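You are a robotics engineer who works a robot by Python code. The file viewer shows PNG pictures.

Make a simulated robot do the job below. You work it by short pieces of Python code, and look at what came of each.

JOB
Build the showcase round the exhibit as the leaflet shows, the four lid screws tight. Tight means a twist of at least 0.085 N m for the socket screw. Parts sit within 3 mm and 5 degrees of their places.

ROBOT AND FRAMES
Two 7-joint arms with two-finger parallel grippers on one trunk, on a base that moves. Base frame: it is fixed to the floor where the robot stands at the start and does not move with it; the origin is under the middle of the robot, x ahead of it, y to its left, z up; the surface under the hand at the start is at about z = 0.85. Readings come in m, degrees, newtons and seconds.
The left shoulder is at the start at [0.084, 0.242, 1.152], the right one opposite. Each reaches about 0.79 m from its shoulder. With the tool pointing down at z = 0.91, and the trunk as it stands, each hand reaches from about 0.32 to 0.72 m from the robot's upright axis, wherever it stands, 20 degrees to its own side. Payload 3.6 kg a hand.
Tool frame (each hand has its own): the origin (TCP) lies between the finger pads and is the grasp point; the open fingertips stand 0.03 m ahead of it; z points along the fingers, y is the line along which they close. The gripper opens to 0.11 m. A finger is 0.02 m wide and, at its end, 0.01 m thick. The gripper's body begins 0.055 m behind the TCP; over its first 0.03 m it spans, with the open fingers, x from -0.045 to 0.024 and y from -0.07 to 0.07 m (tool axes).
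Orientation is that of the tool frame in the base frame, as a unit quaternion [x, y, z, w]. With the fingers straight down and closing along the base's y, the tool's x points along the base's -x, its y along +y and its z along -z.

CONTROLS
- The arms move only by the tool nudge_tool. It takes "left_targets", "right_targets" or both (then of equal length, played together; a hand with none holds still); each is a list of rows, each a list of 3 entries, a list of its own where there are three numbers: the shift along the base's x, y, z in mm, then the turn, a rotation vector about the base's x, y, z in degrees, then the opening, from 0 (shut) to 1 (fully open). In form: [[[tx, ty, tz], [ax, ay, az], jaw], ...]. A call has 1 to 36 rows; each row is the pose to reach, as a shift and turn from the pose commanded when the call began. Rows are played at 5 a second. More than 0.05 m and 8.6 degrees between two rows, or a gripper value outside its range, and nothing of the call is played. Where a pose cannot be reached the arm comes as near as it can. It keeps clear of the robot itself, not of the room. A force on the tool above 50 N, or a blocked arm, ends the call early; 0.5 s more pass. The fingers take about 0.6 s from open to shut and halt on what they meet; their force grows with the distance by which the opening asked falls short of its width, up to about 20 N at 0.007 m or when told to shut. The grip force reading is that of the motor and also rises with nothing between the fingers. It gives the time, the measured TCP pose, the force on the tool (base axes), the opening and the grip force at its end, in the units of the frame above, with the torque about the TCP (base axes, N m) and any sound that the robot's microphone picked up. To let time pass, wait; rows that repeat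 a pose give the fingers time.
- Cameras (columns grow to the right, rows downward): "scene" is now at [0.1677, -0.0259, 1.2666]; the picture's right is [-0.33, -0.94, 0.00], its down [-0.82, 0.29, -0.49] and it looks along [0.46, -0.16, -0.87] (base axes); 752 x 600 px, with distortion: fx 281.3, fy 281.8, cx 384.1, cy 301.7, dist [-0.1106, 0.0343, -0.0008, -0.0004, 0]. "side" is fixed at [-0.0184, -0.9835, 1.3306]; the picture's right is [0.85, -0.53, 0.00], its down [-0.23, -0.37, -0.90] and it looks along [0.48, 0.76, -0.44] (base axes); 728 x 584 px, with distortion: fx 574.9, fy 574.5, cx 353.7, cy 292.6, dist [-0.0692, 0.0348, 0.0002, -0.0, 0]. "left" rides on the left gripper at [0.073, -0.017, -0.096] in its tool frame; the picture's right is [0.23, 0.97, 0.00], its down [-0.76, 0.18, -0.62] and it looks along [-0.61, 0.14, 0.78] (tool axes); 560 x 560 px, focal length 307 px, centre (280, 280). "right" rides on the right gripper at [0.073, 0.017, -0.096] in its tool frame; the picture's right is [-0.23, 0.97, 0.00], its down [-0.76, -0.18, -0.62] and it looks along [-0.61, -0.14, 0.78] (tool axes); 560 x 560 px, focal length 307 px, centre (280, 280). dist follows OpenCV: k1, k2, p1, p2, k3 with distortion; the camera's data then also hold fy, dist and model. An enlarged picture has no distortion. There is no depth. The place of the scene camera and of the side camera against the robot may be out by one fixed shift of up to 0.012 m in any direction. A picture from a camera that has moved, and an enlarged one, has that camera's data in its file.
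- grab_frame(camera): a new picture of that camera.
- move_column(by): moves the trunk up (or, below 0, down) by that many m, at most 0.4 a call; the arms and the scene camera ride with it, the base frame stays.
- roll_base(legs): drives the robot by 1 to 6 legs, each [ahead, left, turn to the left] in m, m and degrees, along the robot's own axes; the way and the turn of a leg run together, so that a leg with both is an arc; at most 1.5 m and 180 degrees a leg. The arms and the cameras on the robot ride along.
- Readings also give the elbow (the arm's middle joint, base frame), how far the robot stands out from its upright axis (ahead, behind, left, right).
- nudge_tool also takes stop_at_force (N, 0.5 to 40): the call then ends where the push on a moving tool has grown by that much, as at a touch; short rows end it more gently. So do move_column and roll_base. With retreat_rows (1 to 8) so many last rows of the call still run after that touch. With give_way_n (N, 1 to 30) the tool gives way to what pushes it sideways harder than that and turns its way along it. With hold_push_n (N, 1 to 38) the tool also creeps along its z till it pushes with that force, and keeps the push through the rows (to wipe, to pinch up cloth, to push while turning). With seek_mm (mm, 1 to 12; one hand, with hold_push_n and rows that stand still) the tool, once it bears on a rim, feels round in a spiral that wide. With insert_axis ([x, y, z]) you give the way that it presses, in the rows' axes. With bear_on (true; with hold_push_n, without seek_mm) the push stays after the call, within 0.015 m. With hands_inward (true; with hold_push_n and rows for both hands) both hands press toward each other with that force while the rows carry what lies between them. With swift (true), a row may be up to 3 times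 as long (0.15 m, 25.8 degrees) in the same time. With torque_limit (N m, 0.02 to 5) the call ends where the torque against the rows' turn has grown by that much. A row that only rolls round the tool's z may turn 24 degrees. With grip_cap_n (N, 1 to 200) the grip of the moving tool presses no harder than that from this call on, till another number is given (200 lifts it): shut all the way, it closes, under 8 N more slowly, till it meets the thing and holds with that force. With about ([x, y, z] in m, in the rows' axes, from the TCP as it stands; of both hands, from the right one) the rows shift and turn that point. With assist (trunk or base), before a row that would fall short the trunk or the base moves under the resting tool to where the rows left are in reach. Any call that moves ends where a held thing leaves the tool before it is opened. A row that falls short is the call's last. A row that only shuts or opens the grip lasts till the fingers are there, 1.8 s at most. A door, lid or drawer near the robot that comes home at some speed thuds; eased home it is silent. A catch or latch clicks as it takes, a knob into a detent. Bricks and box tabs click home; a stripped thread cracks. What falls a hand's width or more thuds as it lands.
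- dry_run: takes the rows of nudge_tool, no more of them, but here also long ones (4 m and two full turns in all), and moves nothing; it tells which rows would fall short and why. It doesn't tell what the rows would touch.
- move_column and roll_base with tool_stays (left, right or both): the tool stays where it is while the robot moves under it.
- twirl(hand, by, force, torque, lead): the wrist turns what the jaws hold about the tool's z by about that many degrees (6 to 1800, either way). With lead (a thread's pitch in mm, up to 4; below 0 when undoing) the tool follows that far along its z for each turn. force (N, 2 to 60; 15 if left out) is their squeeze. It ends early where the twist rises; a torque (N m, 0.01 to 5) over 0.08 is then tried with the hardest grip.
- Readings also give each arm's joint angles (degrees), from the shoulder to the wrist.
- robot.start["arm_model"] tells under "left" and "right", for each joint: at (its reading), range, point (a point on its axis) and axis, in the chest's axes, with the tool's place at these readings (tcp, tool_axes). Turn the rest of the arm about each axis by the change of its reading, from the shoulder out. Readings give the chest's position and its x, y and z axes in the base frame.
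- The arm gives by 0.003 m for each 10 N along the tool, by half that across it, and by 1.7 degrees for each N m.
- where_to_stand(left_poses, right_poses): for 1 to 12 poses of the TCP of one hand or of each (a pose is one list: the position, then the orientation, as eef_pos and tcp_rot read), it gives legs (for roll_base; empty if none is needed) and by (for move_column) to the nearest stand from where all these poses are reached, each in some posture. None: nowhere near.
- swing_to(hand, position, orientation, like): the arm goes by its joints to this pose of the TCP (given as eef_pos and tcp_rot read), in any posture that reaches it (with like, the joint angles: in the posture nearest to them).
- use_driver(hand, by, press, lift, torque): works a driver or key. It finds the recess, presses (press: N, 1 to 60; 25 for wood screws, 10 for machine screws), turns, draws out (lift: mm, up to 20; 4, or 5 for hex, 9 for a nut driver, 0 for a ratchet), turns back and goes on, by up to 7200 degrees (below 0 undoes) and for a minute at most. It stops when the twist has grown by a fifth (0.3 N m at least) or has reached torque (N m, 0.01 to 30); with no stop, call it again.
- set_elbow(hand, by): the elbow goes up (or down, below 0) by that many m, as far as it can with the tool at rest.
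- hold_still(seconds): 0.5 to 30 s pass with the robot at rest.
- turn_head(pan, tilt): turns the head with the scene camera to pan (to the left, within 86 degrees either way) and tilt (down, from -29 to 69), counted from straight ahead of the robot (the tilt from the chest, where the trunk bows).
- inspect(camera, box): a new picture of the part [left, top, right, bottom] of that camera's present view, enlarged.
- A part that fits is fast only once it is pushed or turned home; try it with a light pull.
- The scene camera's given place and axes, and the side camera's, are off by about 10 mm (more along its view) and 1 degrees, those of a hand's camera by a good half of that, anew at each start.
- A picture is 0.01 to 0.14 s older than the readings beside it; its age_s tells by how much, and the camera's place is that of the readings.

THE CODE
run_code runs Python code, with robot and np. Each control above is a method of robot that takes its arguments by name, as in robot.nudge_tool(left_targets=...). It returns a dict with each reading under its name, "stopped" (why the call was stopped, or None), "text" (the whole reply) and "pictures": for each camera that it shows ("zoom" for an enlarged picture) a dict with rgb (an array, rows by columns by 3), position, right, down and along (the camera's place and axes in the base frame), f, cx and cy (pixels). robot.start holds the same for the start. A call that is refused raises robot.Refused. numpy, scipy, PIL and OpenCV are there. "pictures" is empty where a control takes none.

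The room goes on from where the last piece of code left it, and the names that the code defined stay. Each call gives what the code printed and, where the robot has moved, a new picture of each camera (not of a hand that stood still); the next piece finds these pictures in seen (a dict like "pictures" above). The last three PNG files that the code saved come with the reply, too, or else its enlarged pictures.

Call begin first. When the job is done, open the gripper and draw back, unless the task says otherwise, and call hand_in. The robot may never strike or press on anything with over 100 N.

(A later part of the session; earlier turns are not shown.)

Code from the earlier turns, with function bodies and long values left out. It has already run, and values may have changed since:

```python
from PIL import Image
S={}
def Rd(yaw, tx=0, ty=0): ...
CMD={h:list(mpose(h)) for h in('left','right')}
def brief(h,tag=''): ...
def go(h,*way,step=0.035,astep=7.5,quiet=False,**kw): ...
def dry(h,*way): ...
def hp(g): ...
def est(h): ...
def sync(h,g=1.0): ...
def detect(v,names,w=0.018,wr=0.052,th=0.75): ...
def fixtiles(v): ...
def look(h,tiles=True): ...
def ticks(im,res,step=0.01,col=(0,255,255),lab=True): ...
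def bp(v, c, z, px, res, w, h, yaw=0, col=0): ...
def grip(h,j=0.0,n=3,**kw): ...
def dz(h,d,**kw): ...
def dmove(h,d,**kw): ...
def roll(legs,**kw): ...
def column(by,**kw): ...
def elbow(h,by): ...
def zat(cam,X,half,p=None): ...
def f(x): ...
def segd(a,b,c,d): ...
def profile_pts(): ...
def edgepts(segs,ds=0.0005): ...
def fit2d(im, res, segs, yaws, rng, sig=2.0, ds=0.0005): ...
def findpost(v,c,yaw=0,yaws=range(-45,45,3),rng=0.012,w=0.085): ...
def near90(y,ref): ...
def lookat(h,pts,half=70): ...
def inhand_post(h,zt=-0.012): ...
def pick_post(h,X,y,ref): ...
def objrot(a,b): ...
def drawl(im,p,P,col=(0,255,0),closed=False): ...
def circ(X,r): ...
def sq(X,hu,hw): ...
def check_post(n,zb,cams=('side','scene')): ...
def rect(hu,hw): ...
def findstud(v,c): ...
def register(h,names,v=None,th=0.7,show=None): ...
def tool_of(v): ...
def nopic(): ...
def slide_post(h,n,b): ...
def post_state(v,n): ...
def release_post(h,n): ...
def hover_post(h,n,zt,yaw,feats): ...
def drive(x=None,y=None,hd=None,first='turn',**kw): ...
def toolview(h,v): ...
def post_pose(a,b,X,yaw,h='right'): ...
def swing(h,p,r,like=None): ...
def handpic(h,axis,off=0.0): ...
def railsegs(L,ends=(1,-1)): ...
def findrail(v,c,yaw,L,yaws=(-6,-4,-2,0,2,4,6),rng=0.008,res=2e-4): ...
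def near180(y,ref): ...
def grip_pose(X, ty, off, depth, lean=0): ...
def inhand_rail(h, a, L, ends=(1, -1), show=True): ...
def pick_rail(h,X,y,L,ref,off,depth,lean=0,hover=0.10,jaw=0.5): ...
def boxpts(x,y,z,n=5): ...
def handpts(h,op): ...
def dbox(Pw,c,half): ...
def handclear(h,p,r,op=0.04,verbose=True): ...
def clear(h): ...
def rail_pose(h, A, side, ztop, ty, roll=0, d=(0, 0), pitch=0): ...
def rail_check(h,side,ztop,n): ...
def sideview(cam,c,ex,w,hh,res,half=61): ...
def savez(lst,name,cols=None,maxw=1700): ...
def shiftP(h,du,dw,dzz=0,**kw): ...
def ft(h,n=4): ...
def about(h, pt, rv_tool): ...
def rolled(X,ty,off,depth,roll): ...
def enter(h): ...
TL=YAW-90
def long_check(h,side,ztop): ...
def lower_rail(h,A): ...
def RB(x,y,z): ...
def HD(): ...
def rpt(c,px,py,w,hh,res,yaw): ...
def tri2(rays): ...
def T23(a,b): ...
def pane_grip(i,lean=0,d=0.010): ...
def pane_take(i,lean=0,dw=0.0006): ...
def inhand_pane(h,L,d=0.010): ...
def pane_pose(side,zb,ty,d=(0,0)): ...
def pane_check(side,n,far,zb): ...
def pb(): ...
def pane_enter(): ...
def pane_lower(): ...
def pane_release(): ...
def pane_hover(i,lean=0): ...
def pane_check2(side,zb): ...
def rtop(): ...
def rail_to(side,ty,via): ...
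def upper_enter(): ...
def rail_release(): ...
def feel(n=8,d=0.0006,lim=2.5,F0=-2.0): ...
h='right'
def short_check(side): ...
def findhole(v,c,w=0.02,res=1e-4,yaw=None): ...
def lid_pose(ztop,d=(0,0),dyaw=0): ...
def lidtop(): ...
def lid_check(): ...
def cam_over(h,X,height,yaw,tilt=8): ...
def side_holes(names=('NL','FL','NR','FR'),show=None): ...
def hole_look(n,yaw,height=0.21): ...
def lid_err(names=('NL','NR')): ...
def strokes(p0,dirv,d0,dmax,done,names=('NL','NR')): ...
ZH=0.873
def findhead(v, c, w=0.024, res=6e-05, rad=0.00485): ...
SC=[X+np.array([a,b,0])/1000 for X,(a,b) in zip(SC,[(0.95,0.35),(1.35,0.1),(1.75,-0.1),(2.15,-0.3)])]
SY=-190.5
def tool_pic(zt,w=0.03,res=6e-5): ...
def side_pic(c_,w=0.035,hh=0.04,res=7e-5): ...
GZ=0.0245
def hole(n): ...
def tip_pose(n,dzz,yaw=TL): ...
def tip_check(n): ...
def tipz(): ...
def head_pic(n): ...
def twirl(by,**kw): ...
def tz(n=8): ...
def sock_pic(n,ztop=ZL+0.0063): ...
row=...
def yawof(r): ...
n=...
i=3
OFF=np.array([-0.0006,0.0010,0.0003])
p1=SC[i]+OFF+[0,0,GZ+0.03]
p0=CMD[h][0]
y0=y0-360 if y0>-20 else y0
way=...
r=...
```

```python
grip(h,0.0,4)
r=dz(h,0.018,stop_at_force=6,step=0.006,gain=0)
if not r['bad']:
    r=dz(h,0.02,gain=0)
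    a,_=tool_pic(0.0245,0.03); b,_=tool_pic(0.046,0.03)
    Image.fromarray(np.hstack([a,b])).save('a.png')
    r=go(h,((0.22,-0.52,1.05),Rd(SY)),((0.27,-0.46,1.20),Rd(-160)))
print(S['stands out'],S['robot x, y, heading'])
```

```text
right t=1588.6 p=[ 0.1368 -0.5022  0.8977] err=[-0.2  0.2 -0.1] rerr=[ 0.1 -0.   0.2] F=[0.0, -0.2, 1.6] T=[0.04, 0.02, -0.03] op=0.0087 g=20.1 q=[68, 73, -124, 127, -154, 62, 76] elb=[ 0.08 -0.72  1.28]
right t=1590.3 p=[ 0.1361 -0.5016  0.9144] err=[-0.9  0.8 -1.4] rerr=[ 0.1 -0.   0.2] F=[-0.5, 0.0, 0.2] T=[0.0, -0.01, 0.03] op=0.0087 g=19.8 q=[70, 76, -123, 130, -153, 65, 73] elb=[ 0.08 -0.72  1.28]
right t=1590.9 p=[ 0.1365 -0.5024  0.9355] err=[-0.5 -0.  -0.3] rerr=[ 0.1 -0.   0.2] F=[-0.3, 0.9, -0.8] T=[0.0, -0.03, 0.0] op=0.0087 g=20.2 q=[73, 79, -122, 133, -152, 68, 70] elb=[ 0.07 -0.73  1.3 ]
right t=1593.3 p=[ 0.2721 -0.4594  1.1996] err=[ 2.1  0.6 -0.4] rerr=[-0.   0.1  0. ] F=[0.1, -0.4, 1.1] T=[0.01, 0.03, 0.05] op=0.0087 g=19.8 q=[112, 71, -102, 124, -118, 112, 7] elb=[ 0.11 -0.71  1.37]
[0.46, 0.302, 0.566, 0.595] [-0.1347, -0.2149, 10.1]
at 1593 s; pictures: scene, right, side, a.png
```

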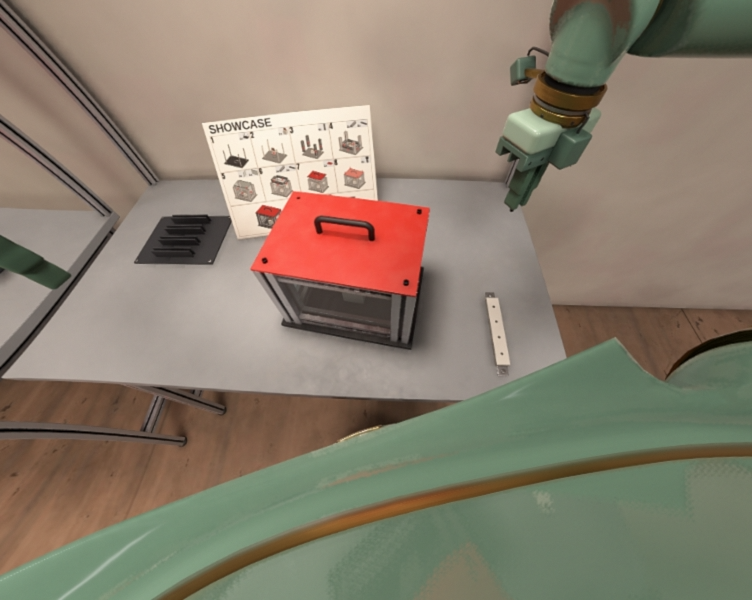

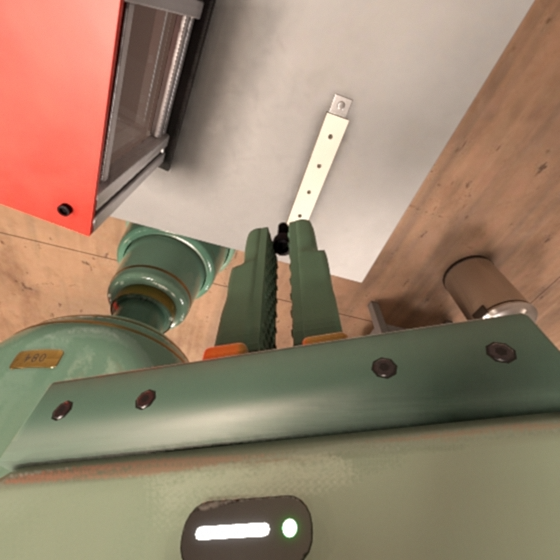

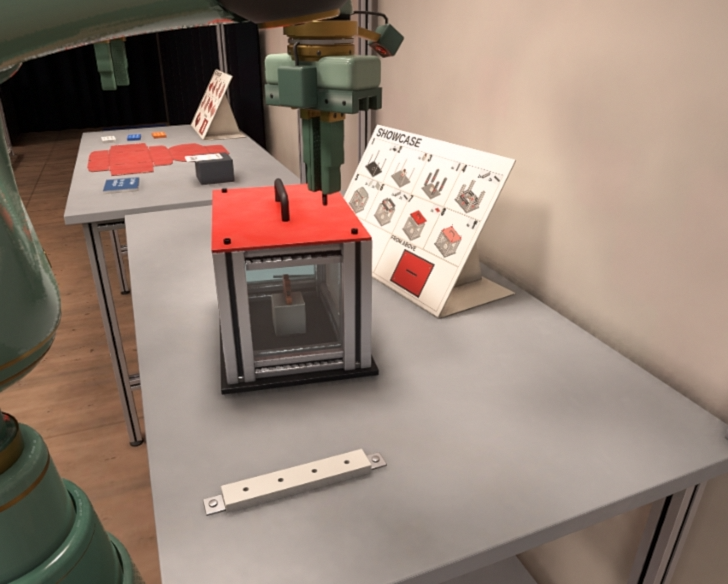

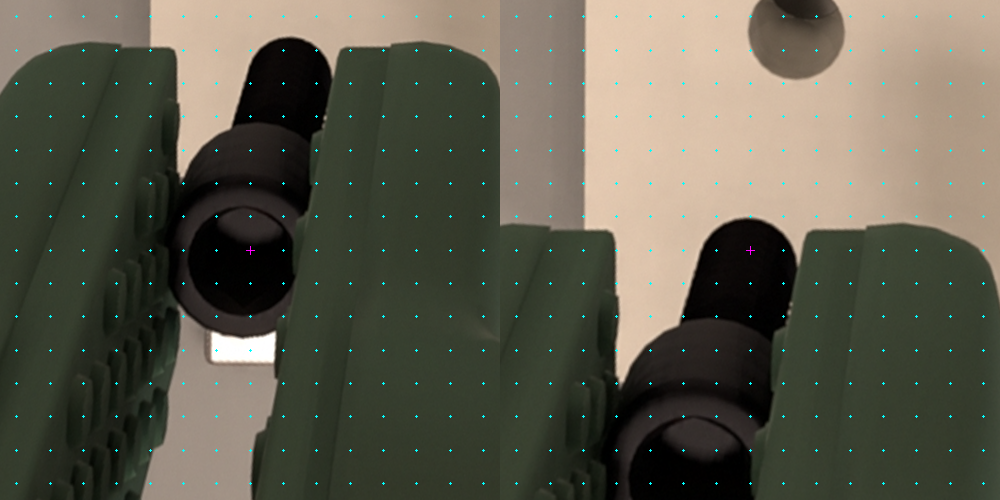

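```python
ST=np.array([-0.0006,-0.0001,0.046]); n='FL'
drive(-0.05,-0.15,10.1)
print(S['robot x, y, heading']); brief(h)
p0=CMD[h][0]
way=[((0.42,-0.25,1.20),Rd(-135)),(tip_pose(n,0.085)[0],Rd(TL)),tip_pose(n,0.04)]
dry(h,*way)
```

```text
base [-0.0561, -0.1481, 10.2] stopped None chest [-0.0359, -0.1456, 1.3392]
[-0.0561, -0.1481, 10.2]
right t=1595.3 p=[ 0.3551 -0.3954  1.1988] err=[-0.2  0.3  0.2] rerr=[-0.   0.1  0. ] F=[-0.1, 0.4, -0.5] T=[-0.03, 0.0, 0.01] op=0.0087 g=20.1 q=[112, 71, -102, 124, -118, 112, 7] elb=[ 0.2  -0.64  1.37]
every row is in reach
at 1595 s; pictures: scene, right, left, side
```

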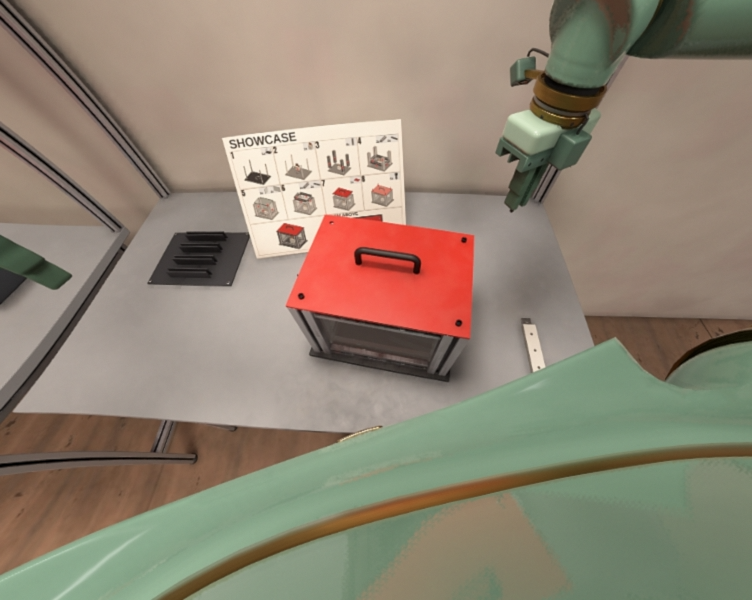

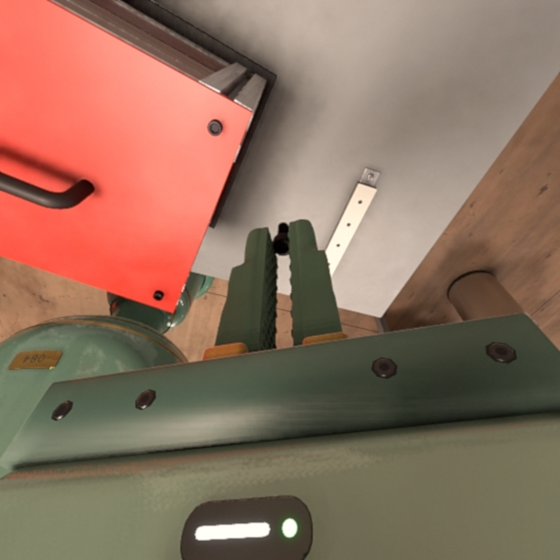

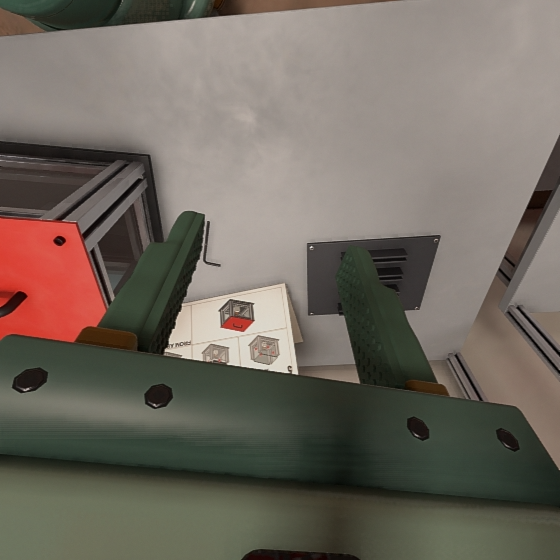

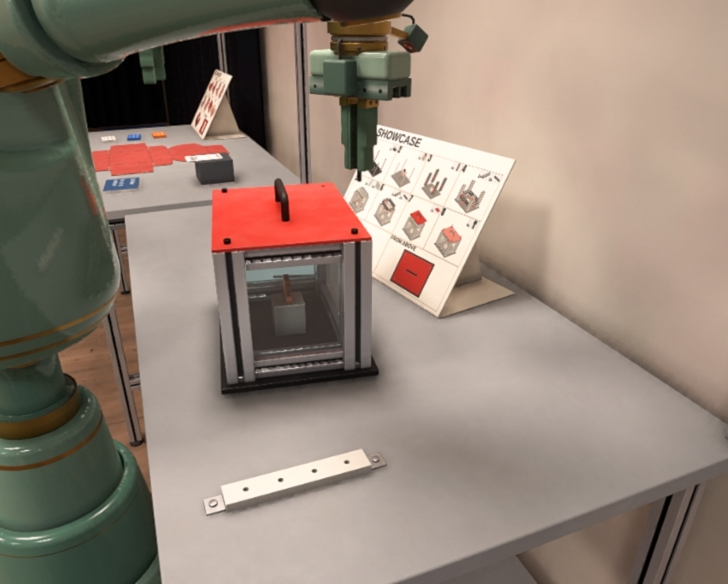

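```python
r=go(h,*way)
if not r['bad']:
    go(h,tip_pose(n,0.015),step=0.01,stop_at_force=4)
    Image.fromarray(row(tip_check(n))).save('a.png'); print(tipz())
```

```text
right t=1598.3 p=[ 0.4632 -0.1107  1.1505] err=[-2.1 -0.9 -1.5] rerr=[-0.   0.3 -0.1] F=[-0.8, -0.2, 0.8] T=[0.0, 0.02, 0.01] op=0.0087 g=20.4 q=[100, 13, -102, 74, -111, 100, -31] elb=[ 0.34 -0.37  1.37]
right t=1599.8 p=[ 0.4655 -0.1104  1.127 ] err=[ 0.2 -0.6  0. ] rerr=[-0.1  0.1 -0.1] F=[-0.3, -0.3, 0.5] T=[0.02, -0.03, -0.01] op=0.0087 g=20.0 q=[98, 13, -102, 73, -112, 97, -30] elb=[ 0.34 -0.37  1.36]
15.5
at 1600 s; pictures: scene, right, side, a.png
```

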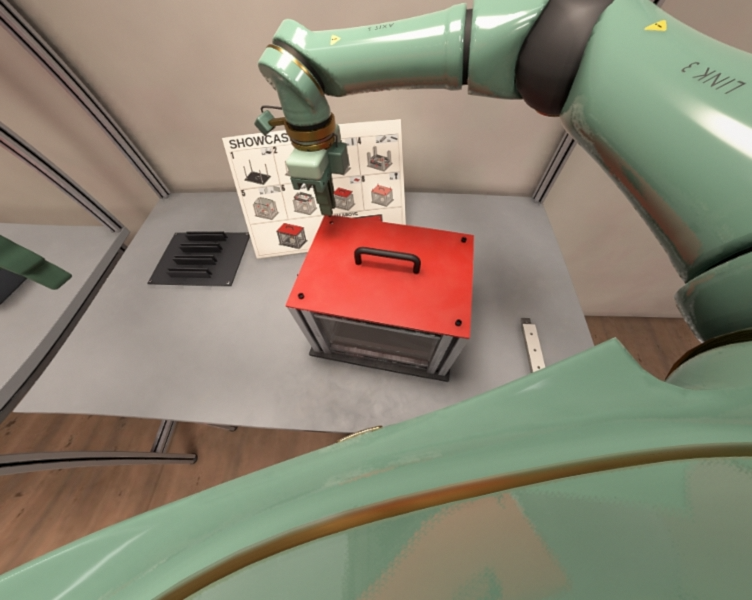

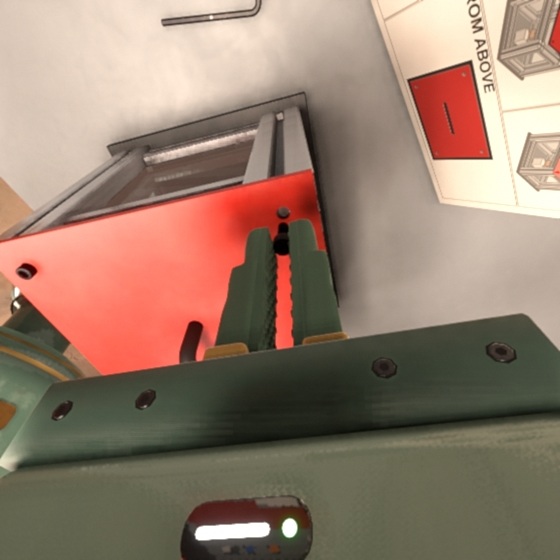

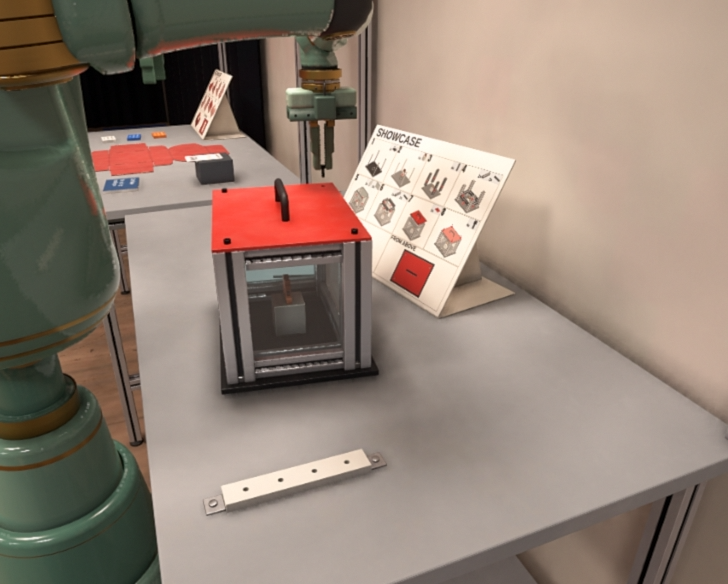

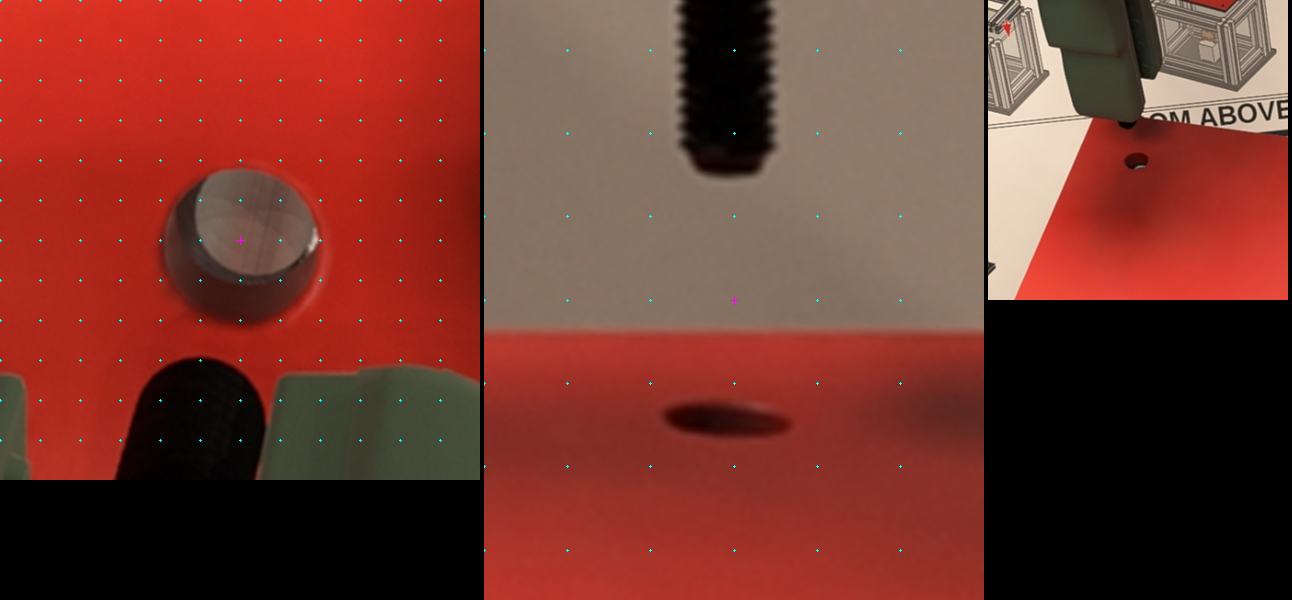

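```python
r=shiftP(h,0.3,-0.3,-13,step=0.006,stop_at_force=3)
a=row(tip_check(n)[:2]); print(tipz())
r=shiftP(h,0,0,-14.5,step=0.003,stop_at_force=5)
print(tipz(), ft(h,4))
Image.fromarray(row([a,row(tip_check(n)[:2])])).save('a.png')
```

```text
right t=1600.8 p=[ 0.4664 -0.109   1.1138] err=[ 0.9  1.4 -0.4] rerr=[-0.   0.2 -0.1] F=[-0.2, 0.6, 0.3] T=[-0.01, -0.02, -0.02] op=0.0087 g=20.6 q=[96, 13, -102, 72, -112, 96, -30] elb=[ 0.34 -0.37  1.35]
2.2
   >> stopped in row 5 (right hand): the force on the tool changed by as much as was asked; the commanded pose now lies on the row's line, as far along as the tool got
STOP right t=1602.3 p=[ 0.4668 -0.1093  1.1064] err=[ 1.3  1.1 -7.8] rerr=[-0.1  0.1 -0.1] F=[-0.3, -0.9, 1.5] T=[0.01, -0.02, -0.02] op=0.0087 g=20.0 q=[95, 12, -103, 72, -112, 95, -30] elb=[ 0.34 -0.36  1.35]
-6.0 (array([ 0.0904, -0.119 ,  1.165 ]), array([-0.0067, -0.0183, -0.0075]))
at 1604 s; pictures: scene, right, side, a.png
```

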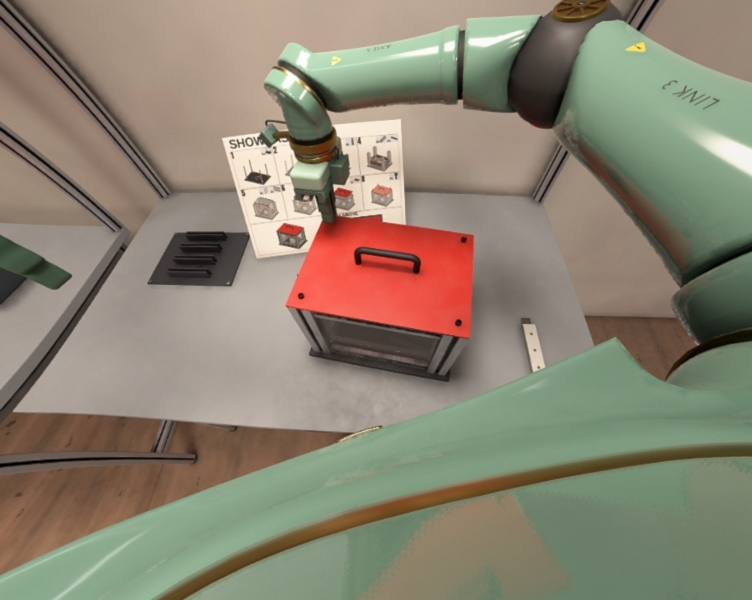

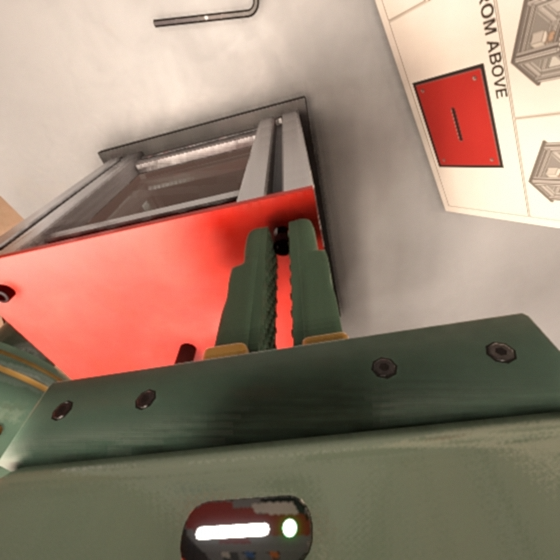

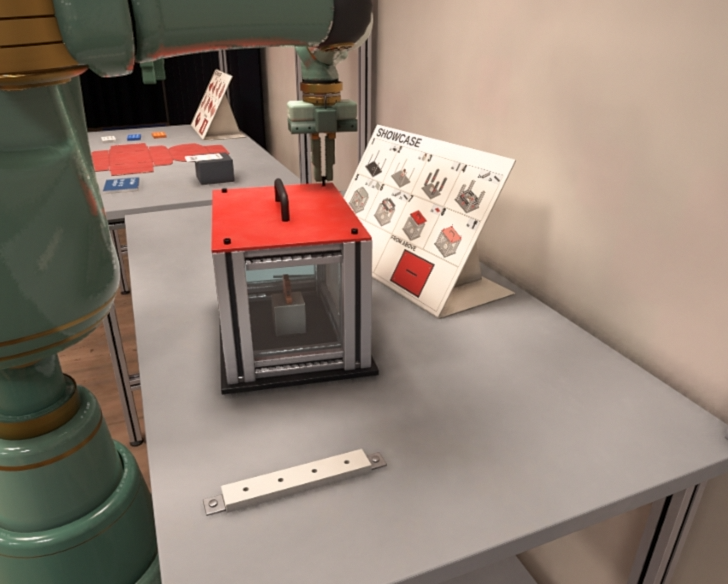

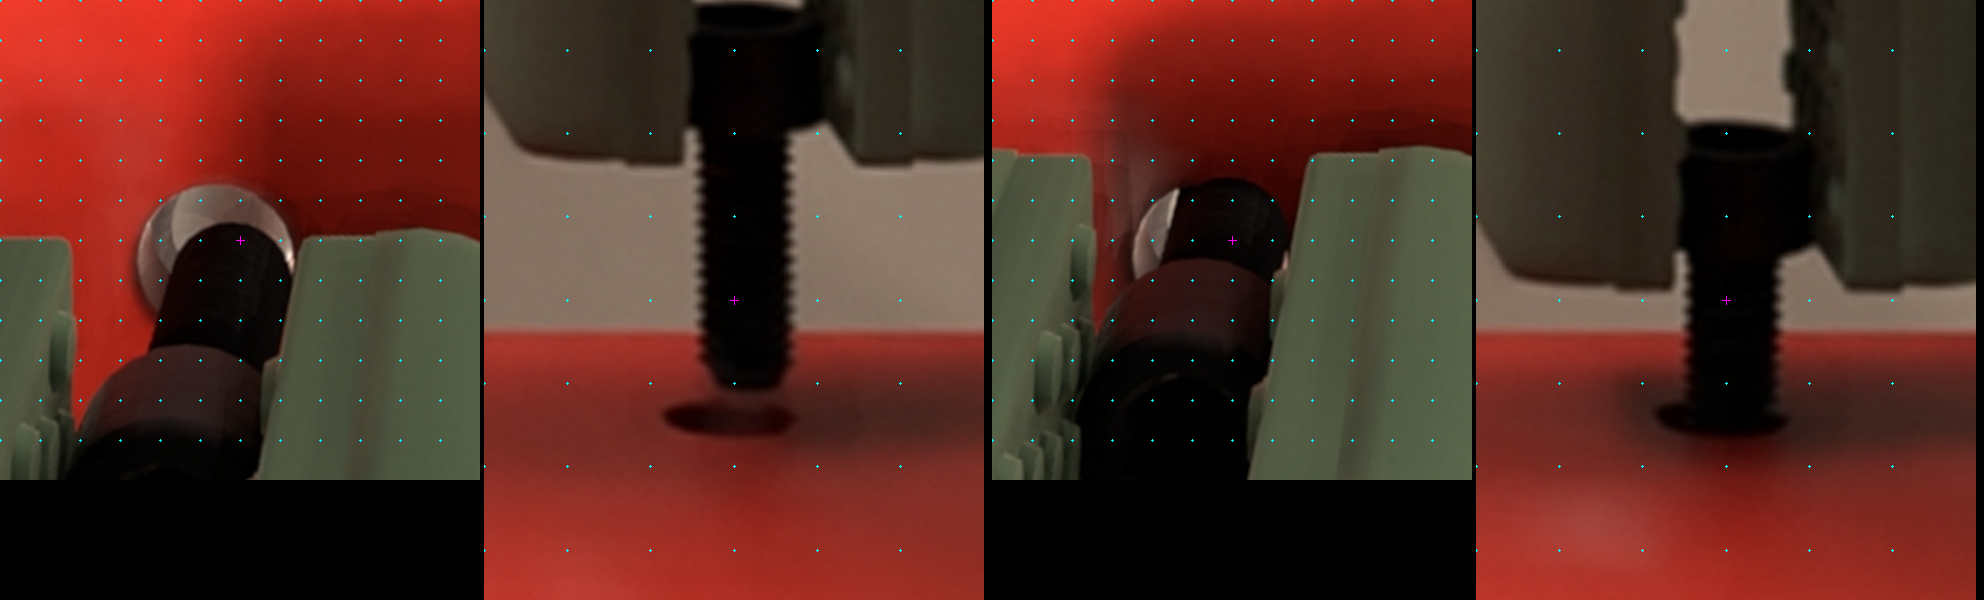

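```python
shiftP(h,-0.5,-0.6,3.0)
a=row(tip_check(n)[:2]); print(tipz())
r=shiftP(h,0,0,-10,step=0.002,stop_at_force=5)
print(tipz(), ft(h,4))
Image.fromarray(row([a,row(tip_check(n)[:2])])).save('a.png')
```

```text
right t=1605.0 p=[ 0.4653 -0.1096  1.1092] err=[-0.4  0.   0.2] rerr=[ 0.   0.2 -0. ] F=[-0.2, 0.2, -0.2] T=[-0.02, 0.01, 0.01] op=0.0087 g=20.6 q=[96, 13, -103, 73, -112, 95, -30] elb=[ 0.34 -0.37  1.35]
-3.4
right t=1606.2 p=[ 0.4661 -0.1109  1.1009] err=[ 0.4 -1.3  1.9] rerr=[ 0.   0.2 -0. ] F=[-1.4, -2.1, 3.1] T=[-0.04, 0.03, -0.01] op=0.0087 g=19.8 q=[95, 13, -103, 72, -113, 95, -29] elb=[ 0.34 -0.36  1.35]
-10.9 (array([-0.3788, -1.264 ,  3.665 ]), array([-0.0585,  0.0003, -0.0125]))
at 1608 s; pictures: scene, right, side, a.png
```

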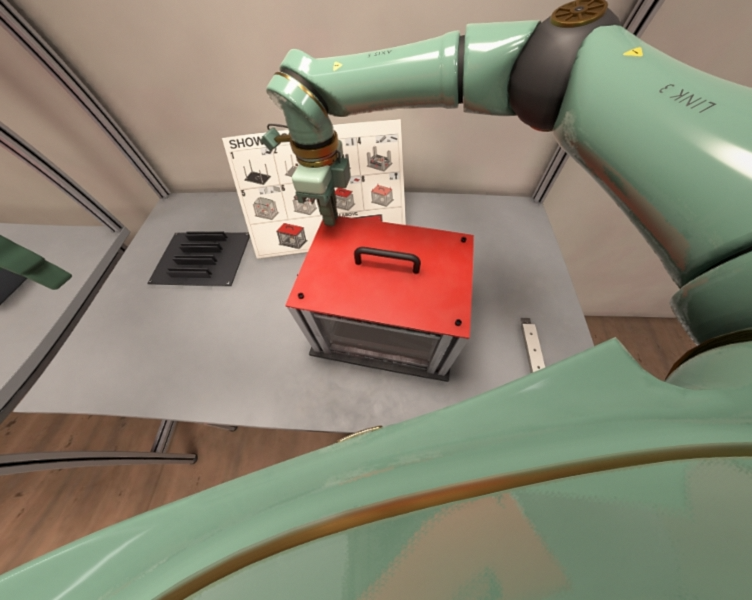

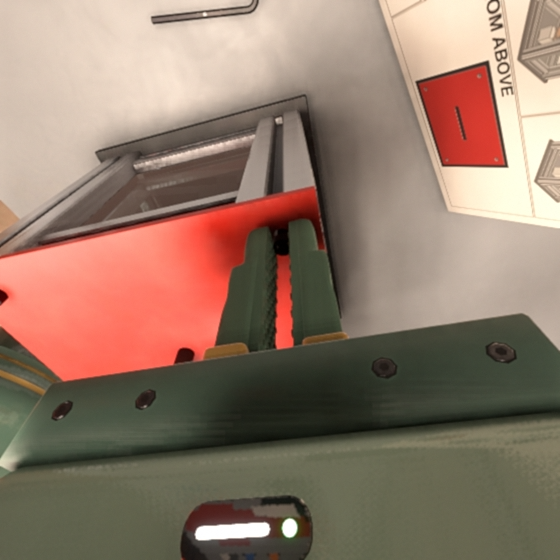

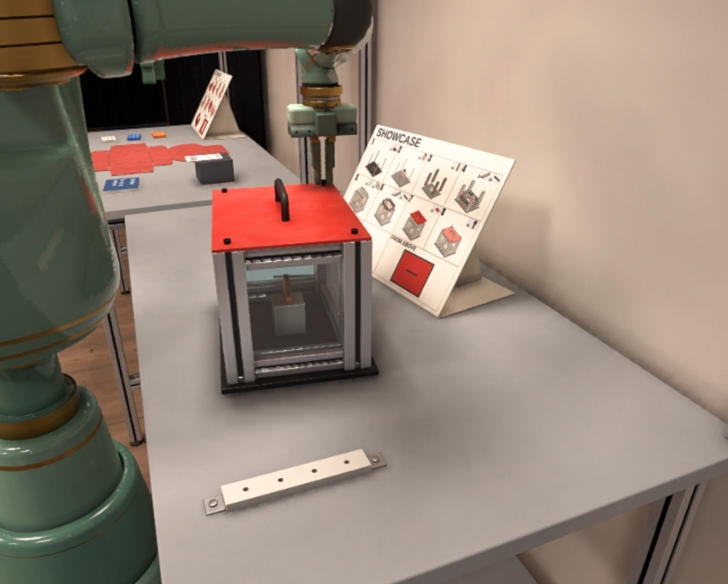

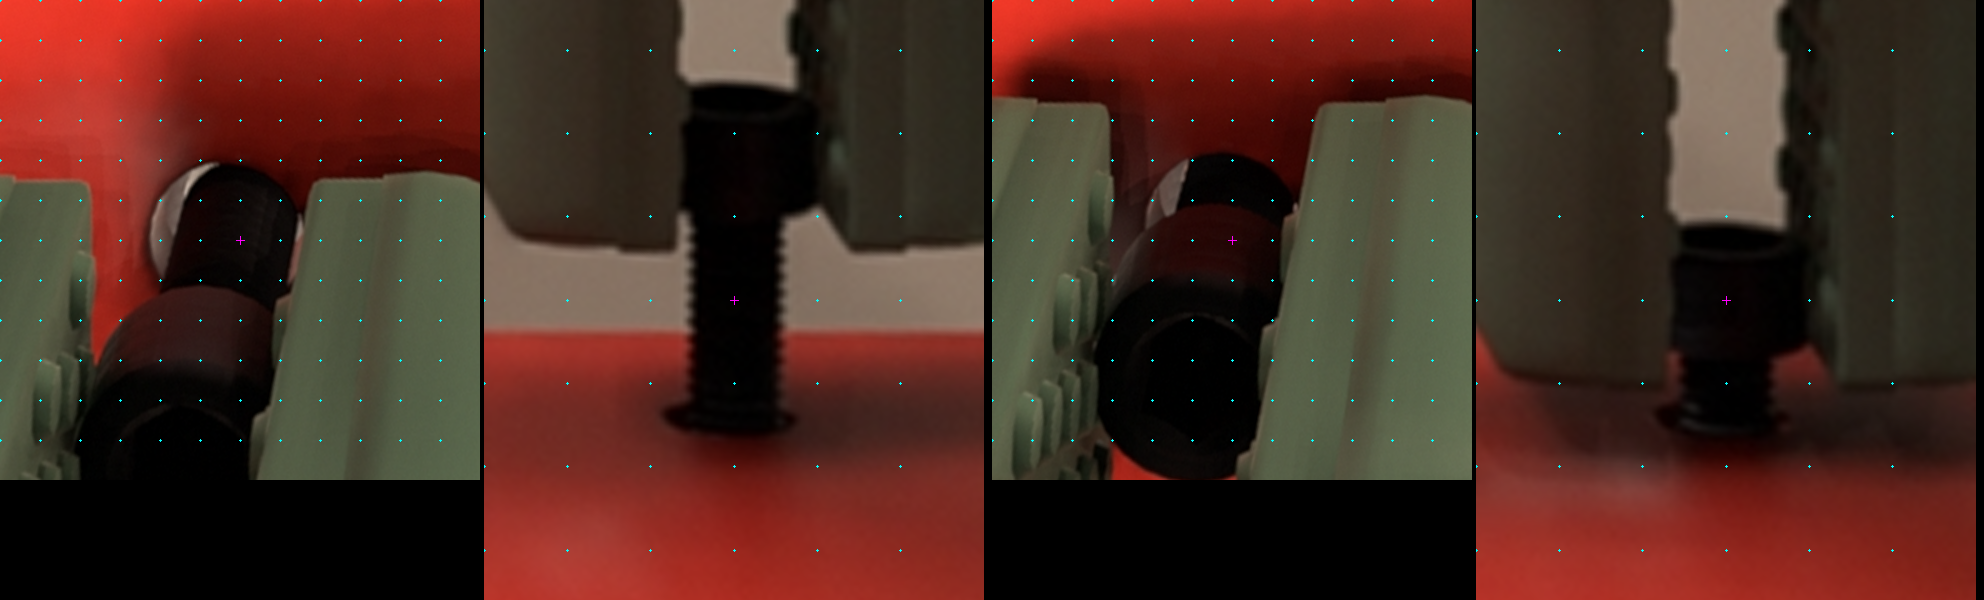

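```python
r=twirl(720,force=15,lead=1.0); brief(h); print(tipz())
Image.fromarray(row(head_pic(n))).save('a.png')
```

```text
TWIRL: ['clock: 1643.0', 'fingers rolled: 720.0', 'strokes: 5'] | stopped: None
right t=1643.0 p=[ 0.4648 -0.1106  1.1002] err=[-0.3  0.5  0.7] rerr=[ 0.  -0.1 -0. ] F=[-0.1, -1.6, -0.3] T=[-0.04, 0.01, 0.0] op=0.0157 g=0.0 q=[89, 14, -93, 73, -125, 103, 148] elb=[ 0.34 -0.37  1.32]
-12.5
at 1643 s; pictures: scene, right, side, a.png
```

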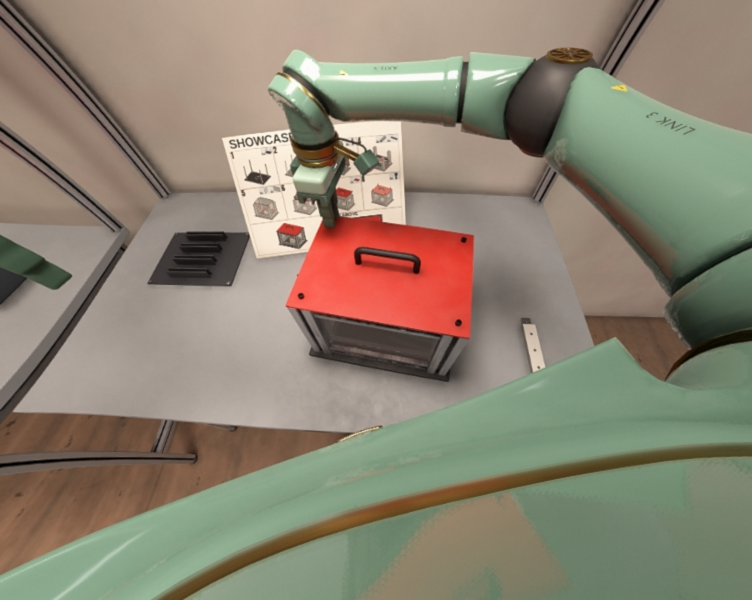

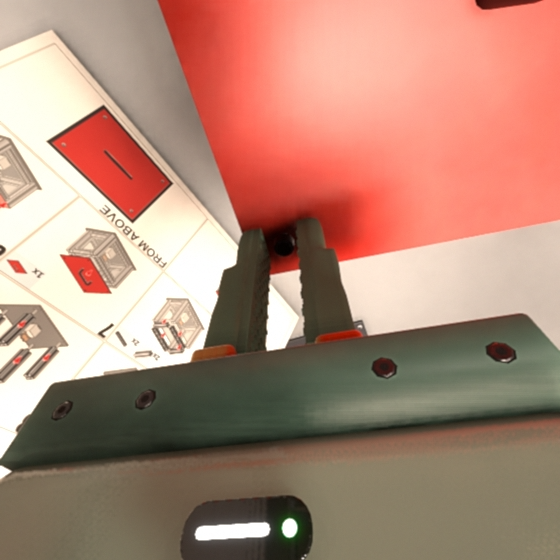

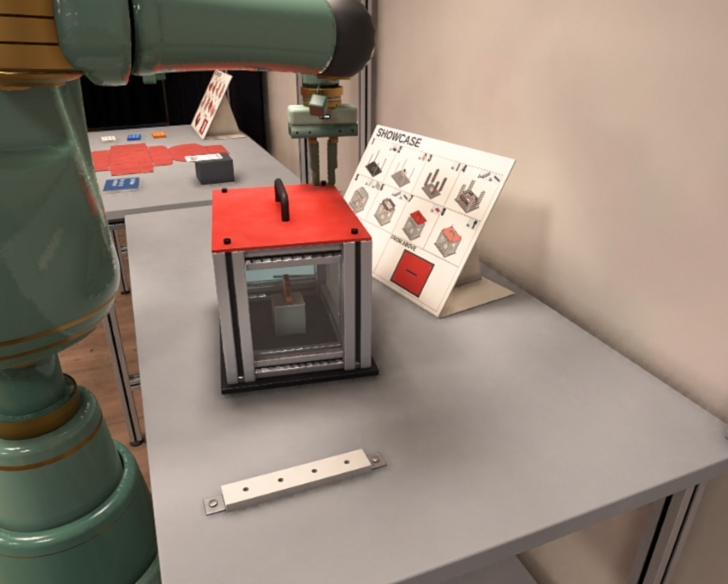

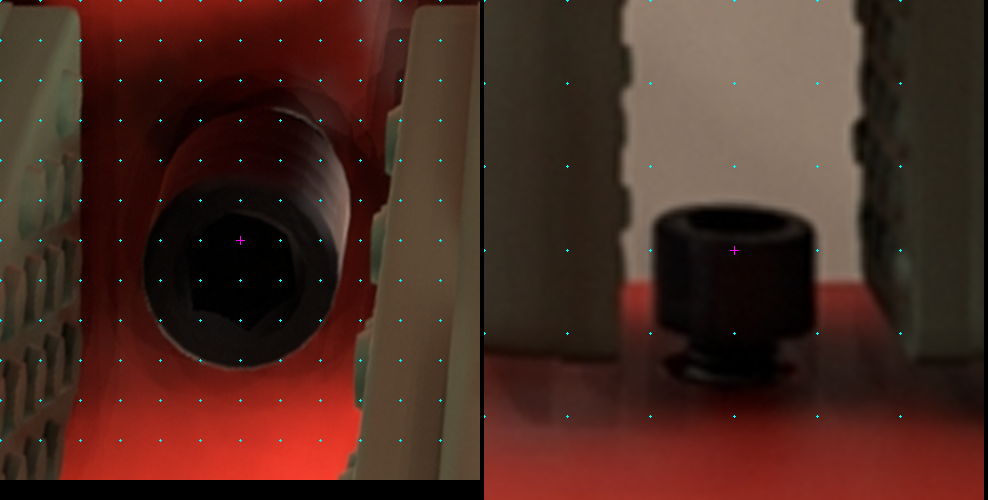

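```python
r=twirl(1080,force=15,lead=1.0); brief(h); print(tipz())
Image.fromarray(row(head_pic(n))).save('a.png')
```

```text
TWIRL: ['clock: 1704.4', 'fingers rolled: 1080.0', 'strokes: 7'] | stopped: None
right t=1704.4 p=[ 0.4655 -0.1102  1.0984] err=[ 0.2  0.1 -0. ] rerr=[-0.  -0.1  0. ] F=[0.8, 0.5, -0.6] T=[0.0, 0.0, -0.03] op=0.0158 g=0.0 q=[92, 13, -99, 73, -117, 98, 151] elb=[ 0.34 -0.37  1.33]
-13.6
at 1704 s; pictures: scene, side, a.png
```

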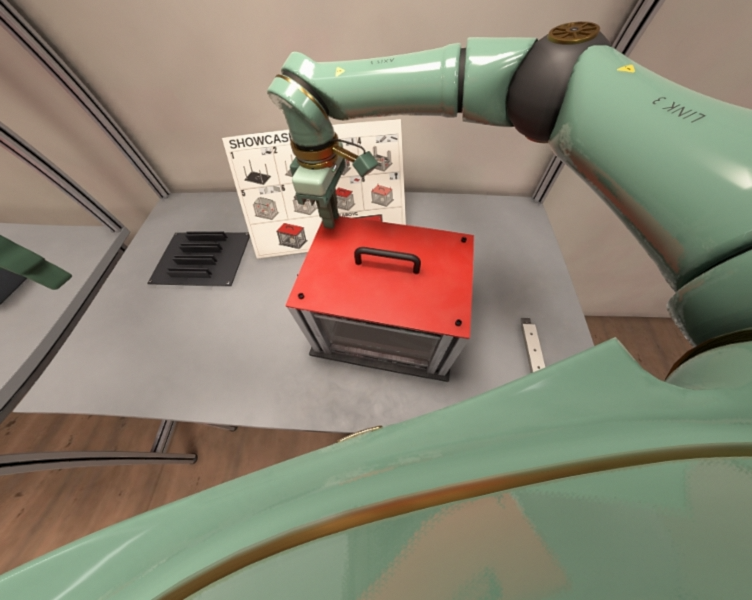

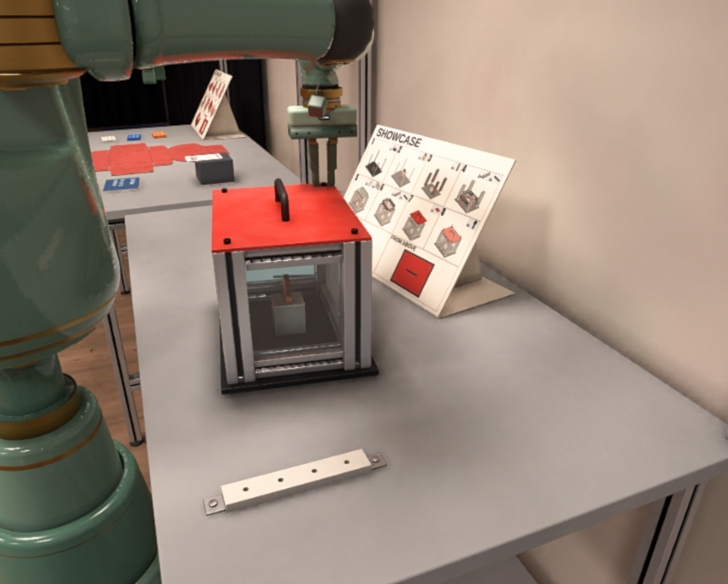

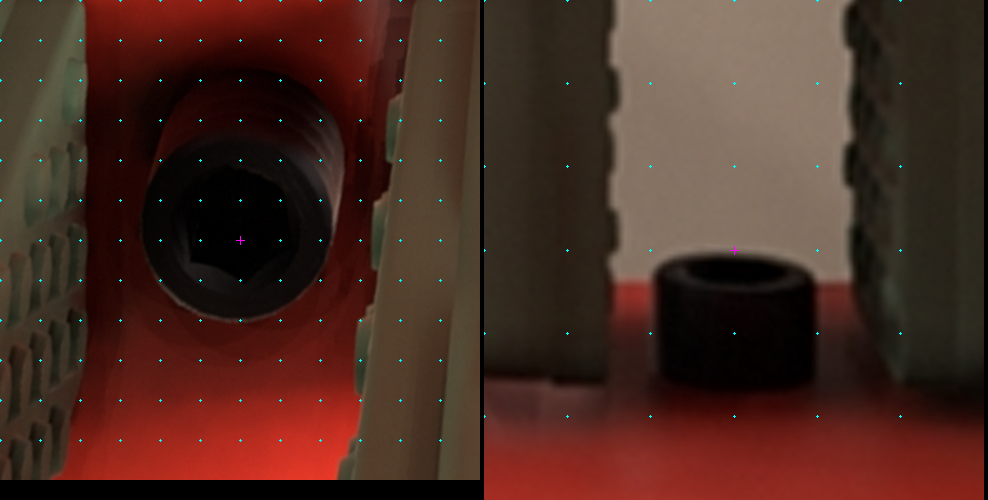

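```python
a=sock_pic(n)
r=twirl(200,force=20,lead=0.5); brief(h); print(tipz())
b=sock_pic(n)
Image.fromarray(row([a,b,head_pic(n)[1]])).save('a.png')
```

```text
TWIRL: ['clock: 1719.1', 'fingers rolled: 200.0', 'strokes: 2'] | stopped: None
right t=1719.1 p=[ 0.4633 -0.1104  1.0979] err=[-0.5  0.7 -0.1] rerr=[-0.  0. -0.] F=[-0.1, 0.0, 0.3] T=[0.01, -0.04, 0.02] op=0.0157 g=0.0 q=[91, 13, -98, 73, -119, 99, 170] elb=[ 0.34 -0.37  1.33]
-14.0
at 1719 s; pictures: scene, right, side, a.png
```

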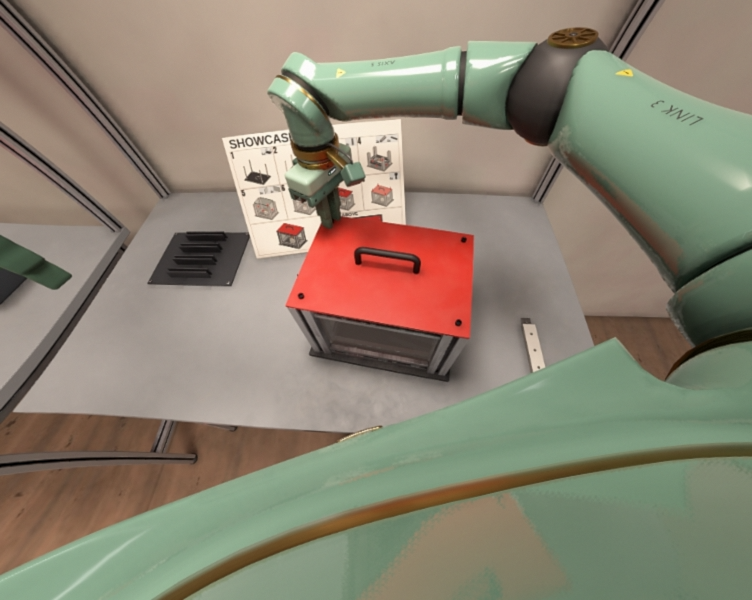

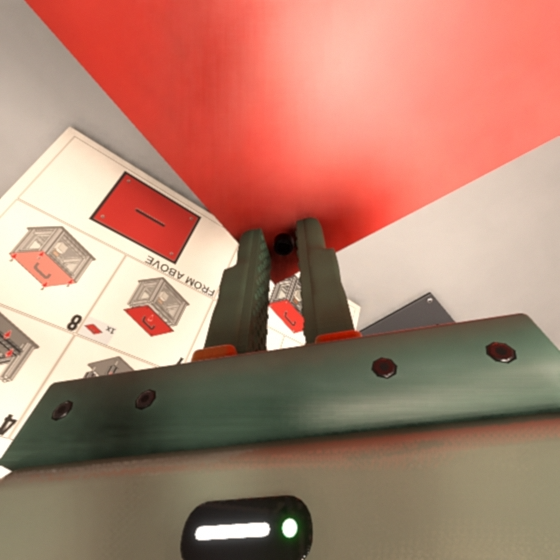

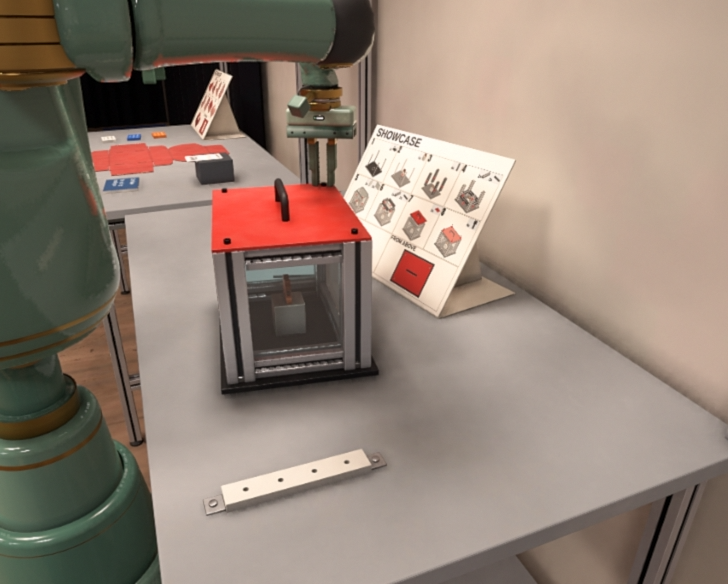

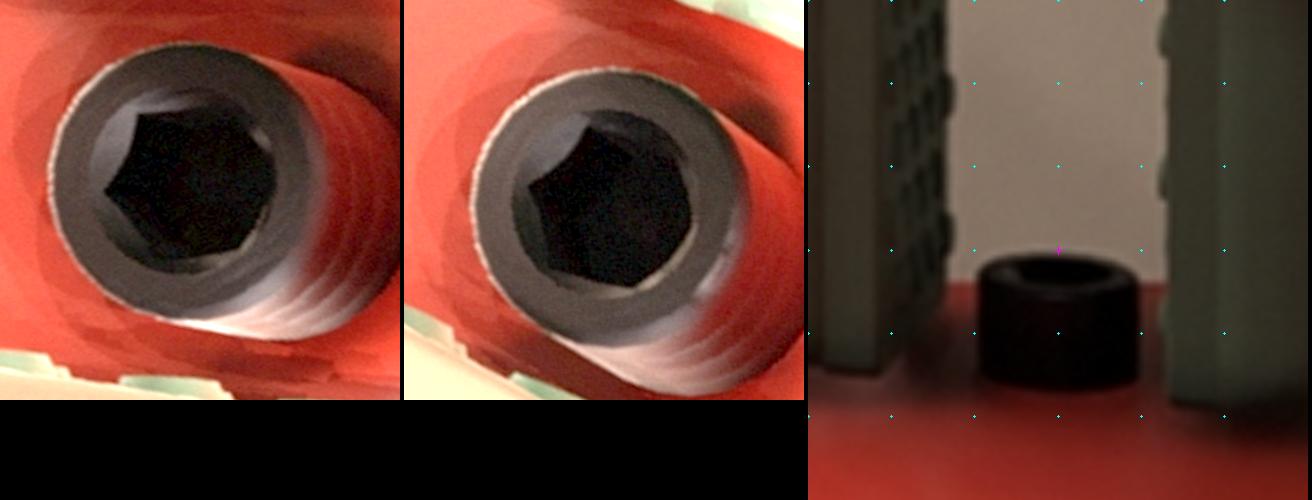

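```python
r=twirl(30,force=20); brief(h); print(tipz())
c=sock_pic(n)
Image.fromarray(row([a,b,c,head_pic(n)[1]])).save('a.png')
```

```text
TWIRL: ['clock: 1729.2', 'fingers rolled: 30.0', 'strokes: 1'] | stopped: None
right t=1729.2 p=[ 0.4662 -0.1105  1.0992] err=[-0.2 -0.1  0.6] rerr=[-0.   0.1 -0. ] F=[0.8, 0.3, 0.0] T=[0.0, -0.01, 0.03] op=0.0164 g=0.2 q=[93, 13, -100, 72, -115, 96, 140] elb=[ 0.34 -0.37  1.34]
-13.4
at 1729 s; pictures: scene, right, side, a.png
```

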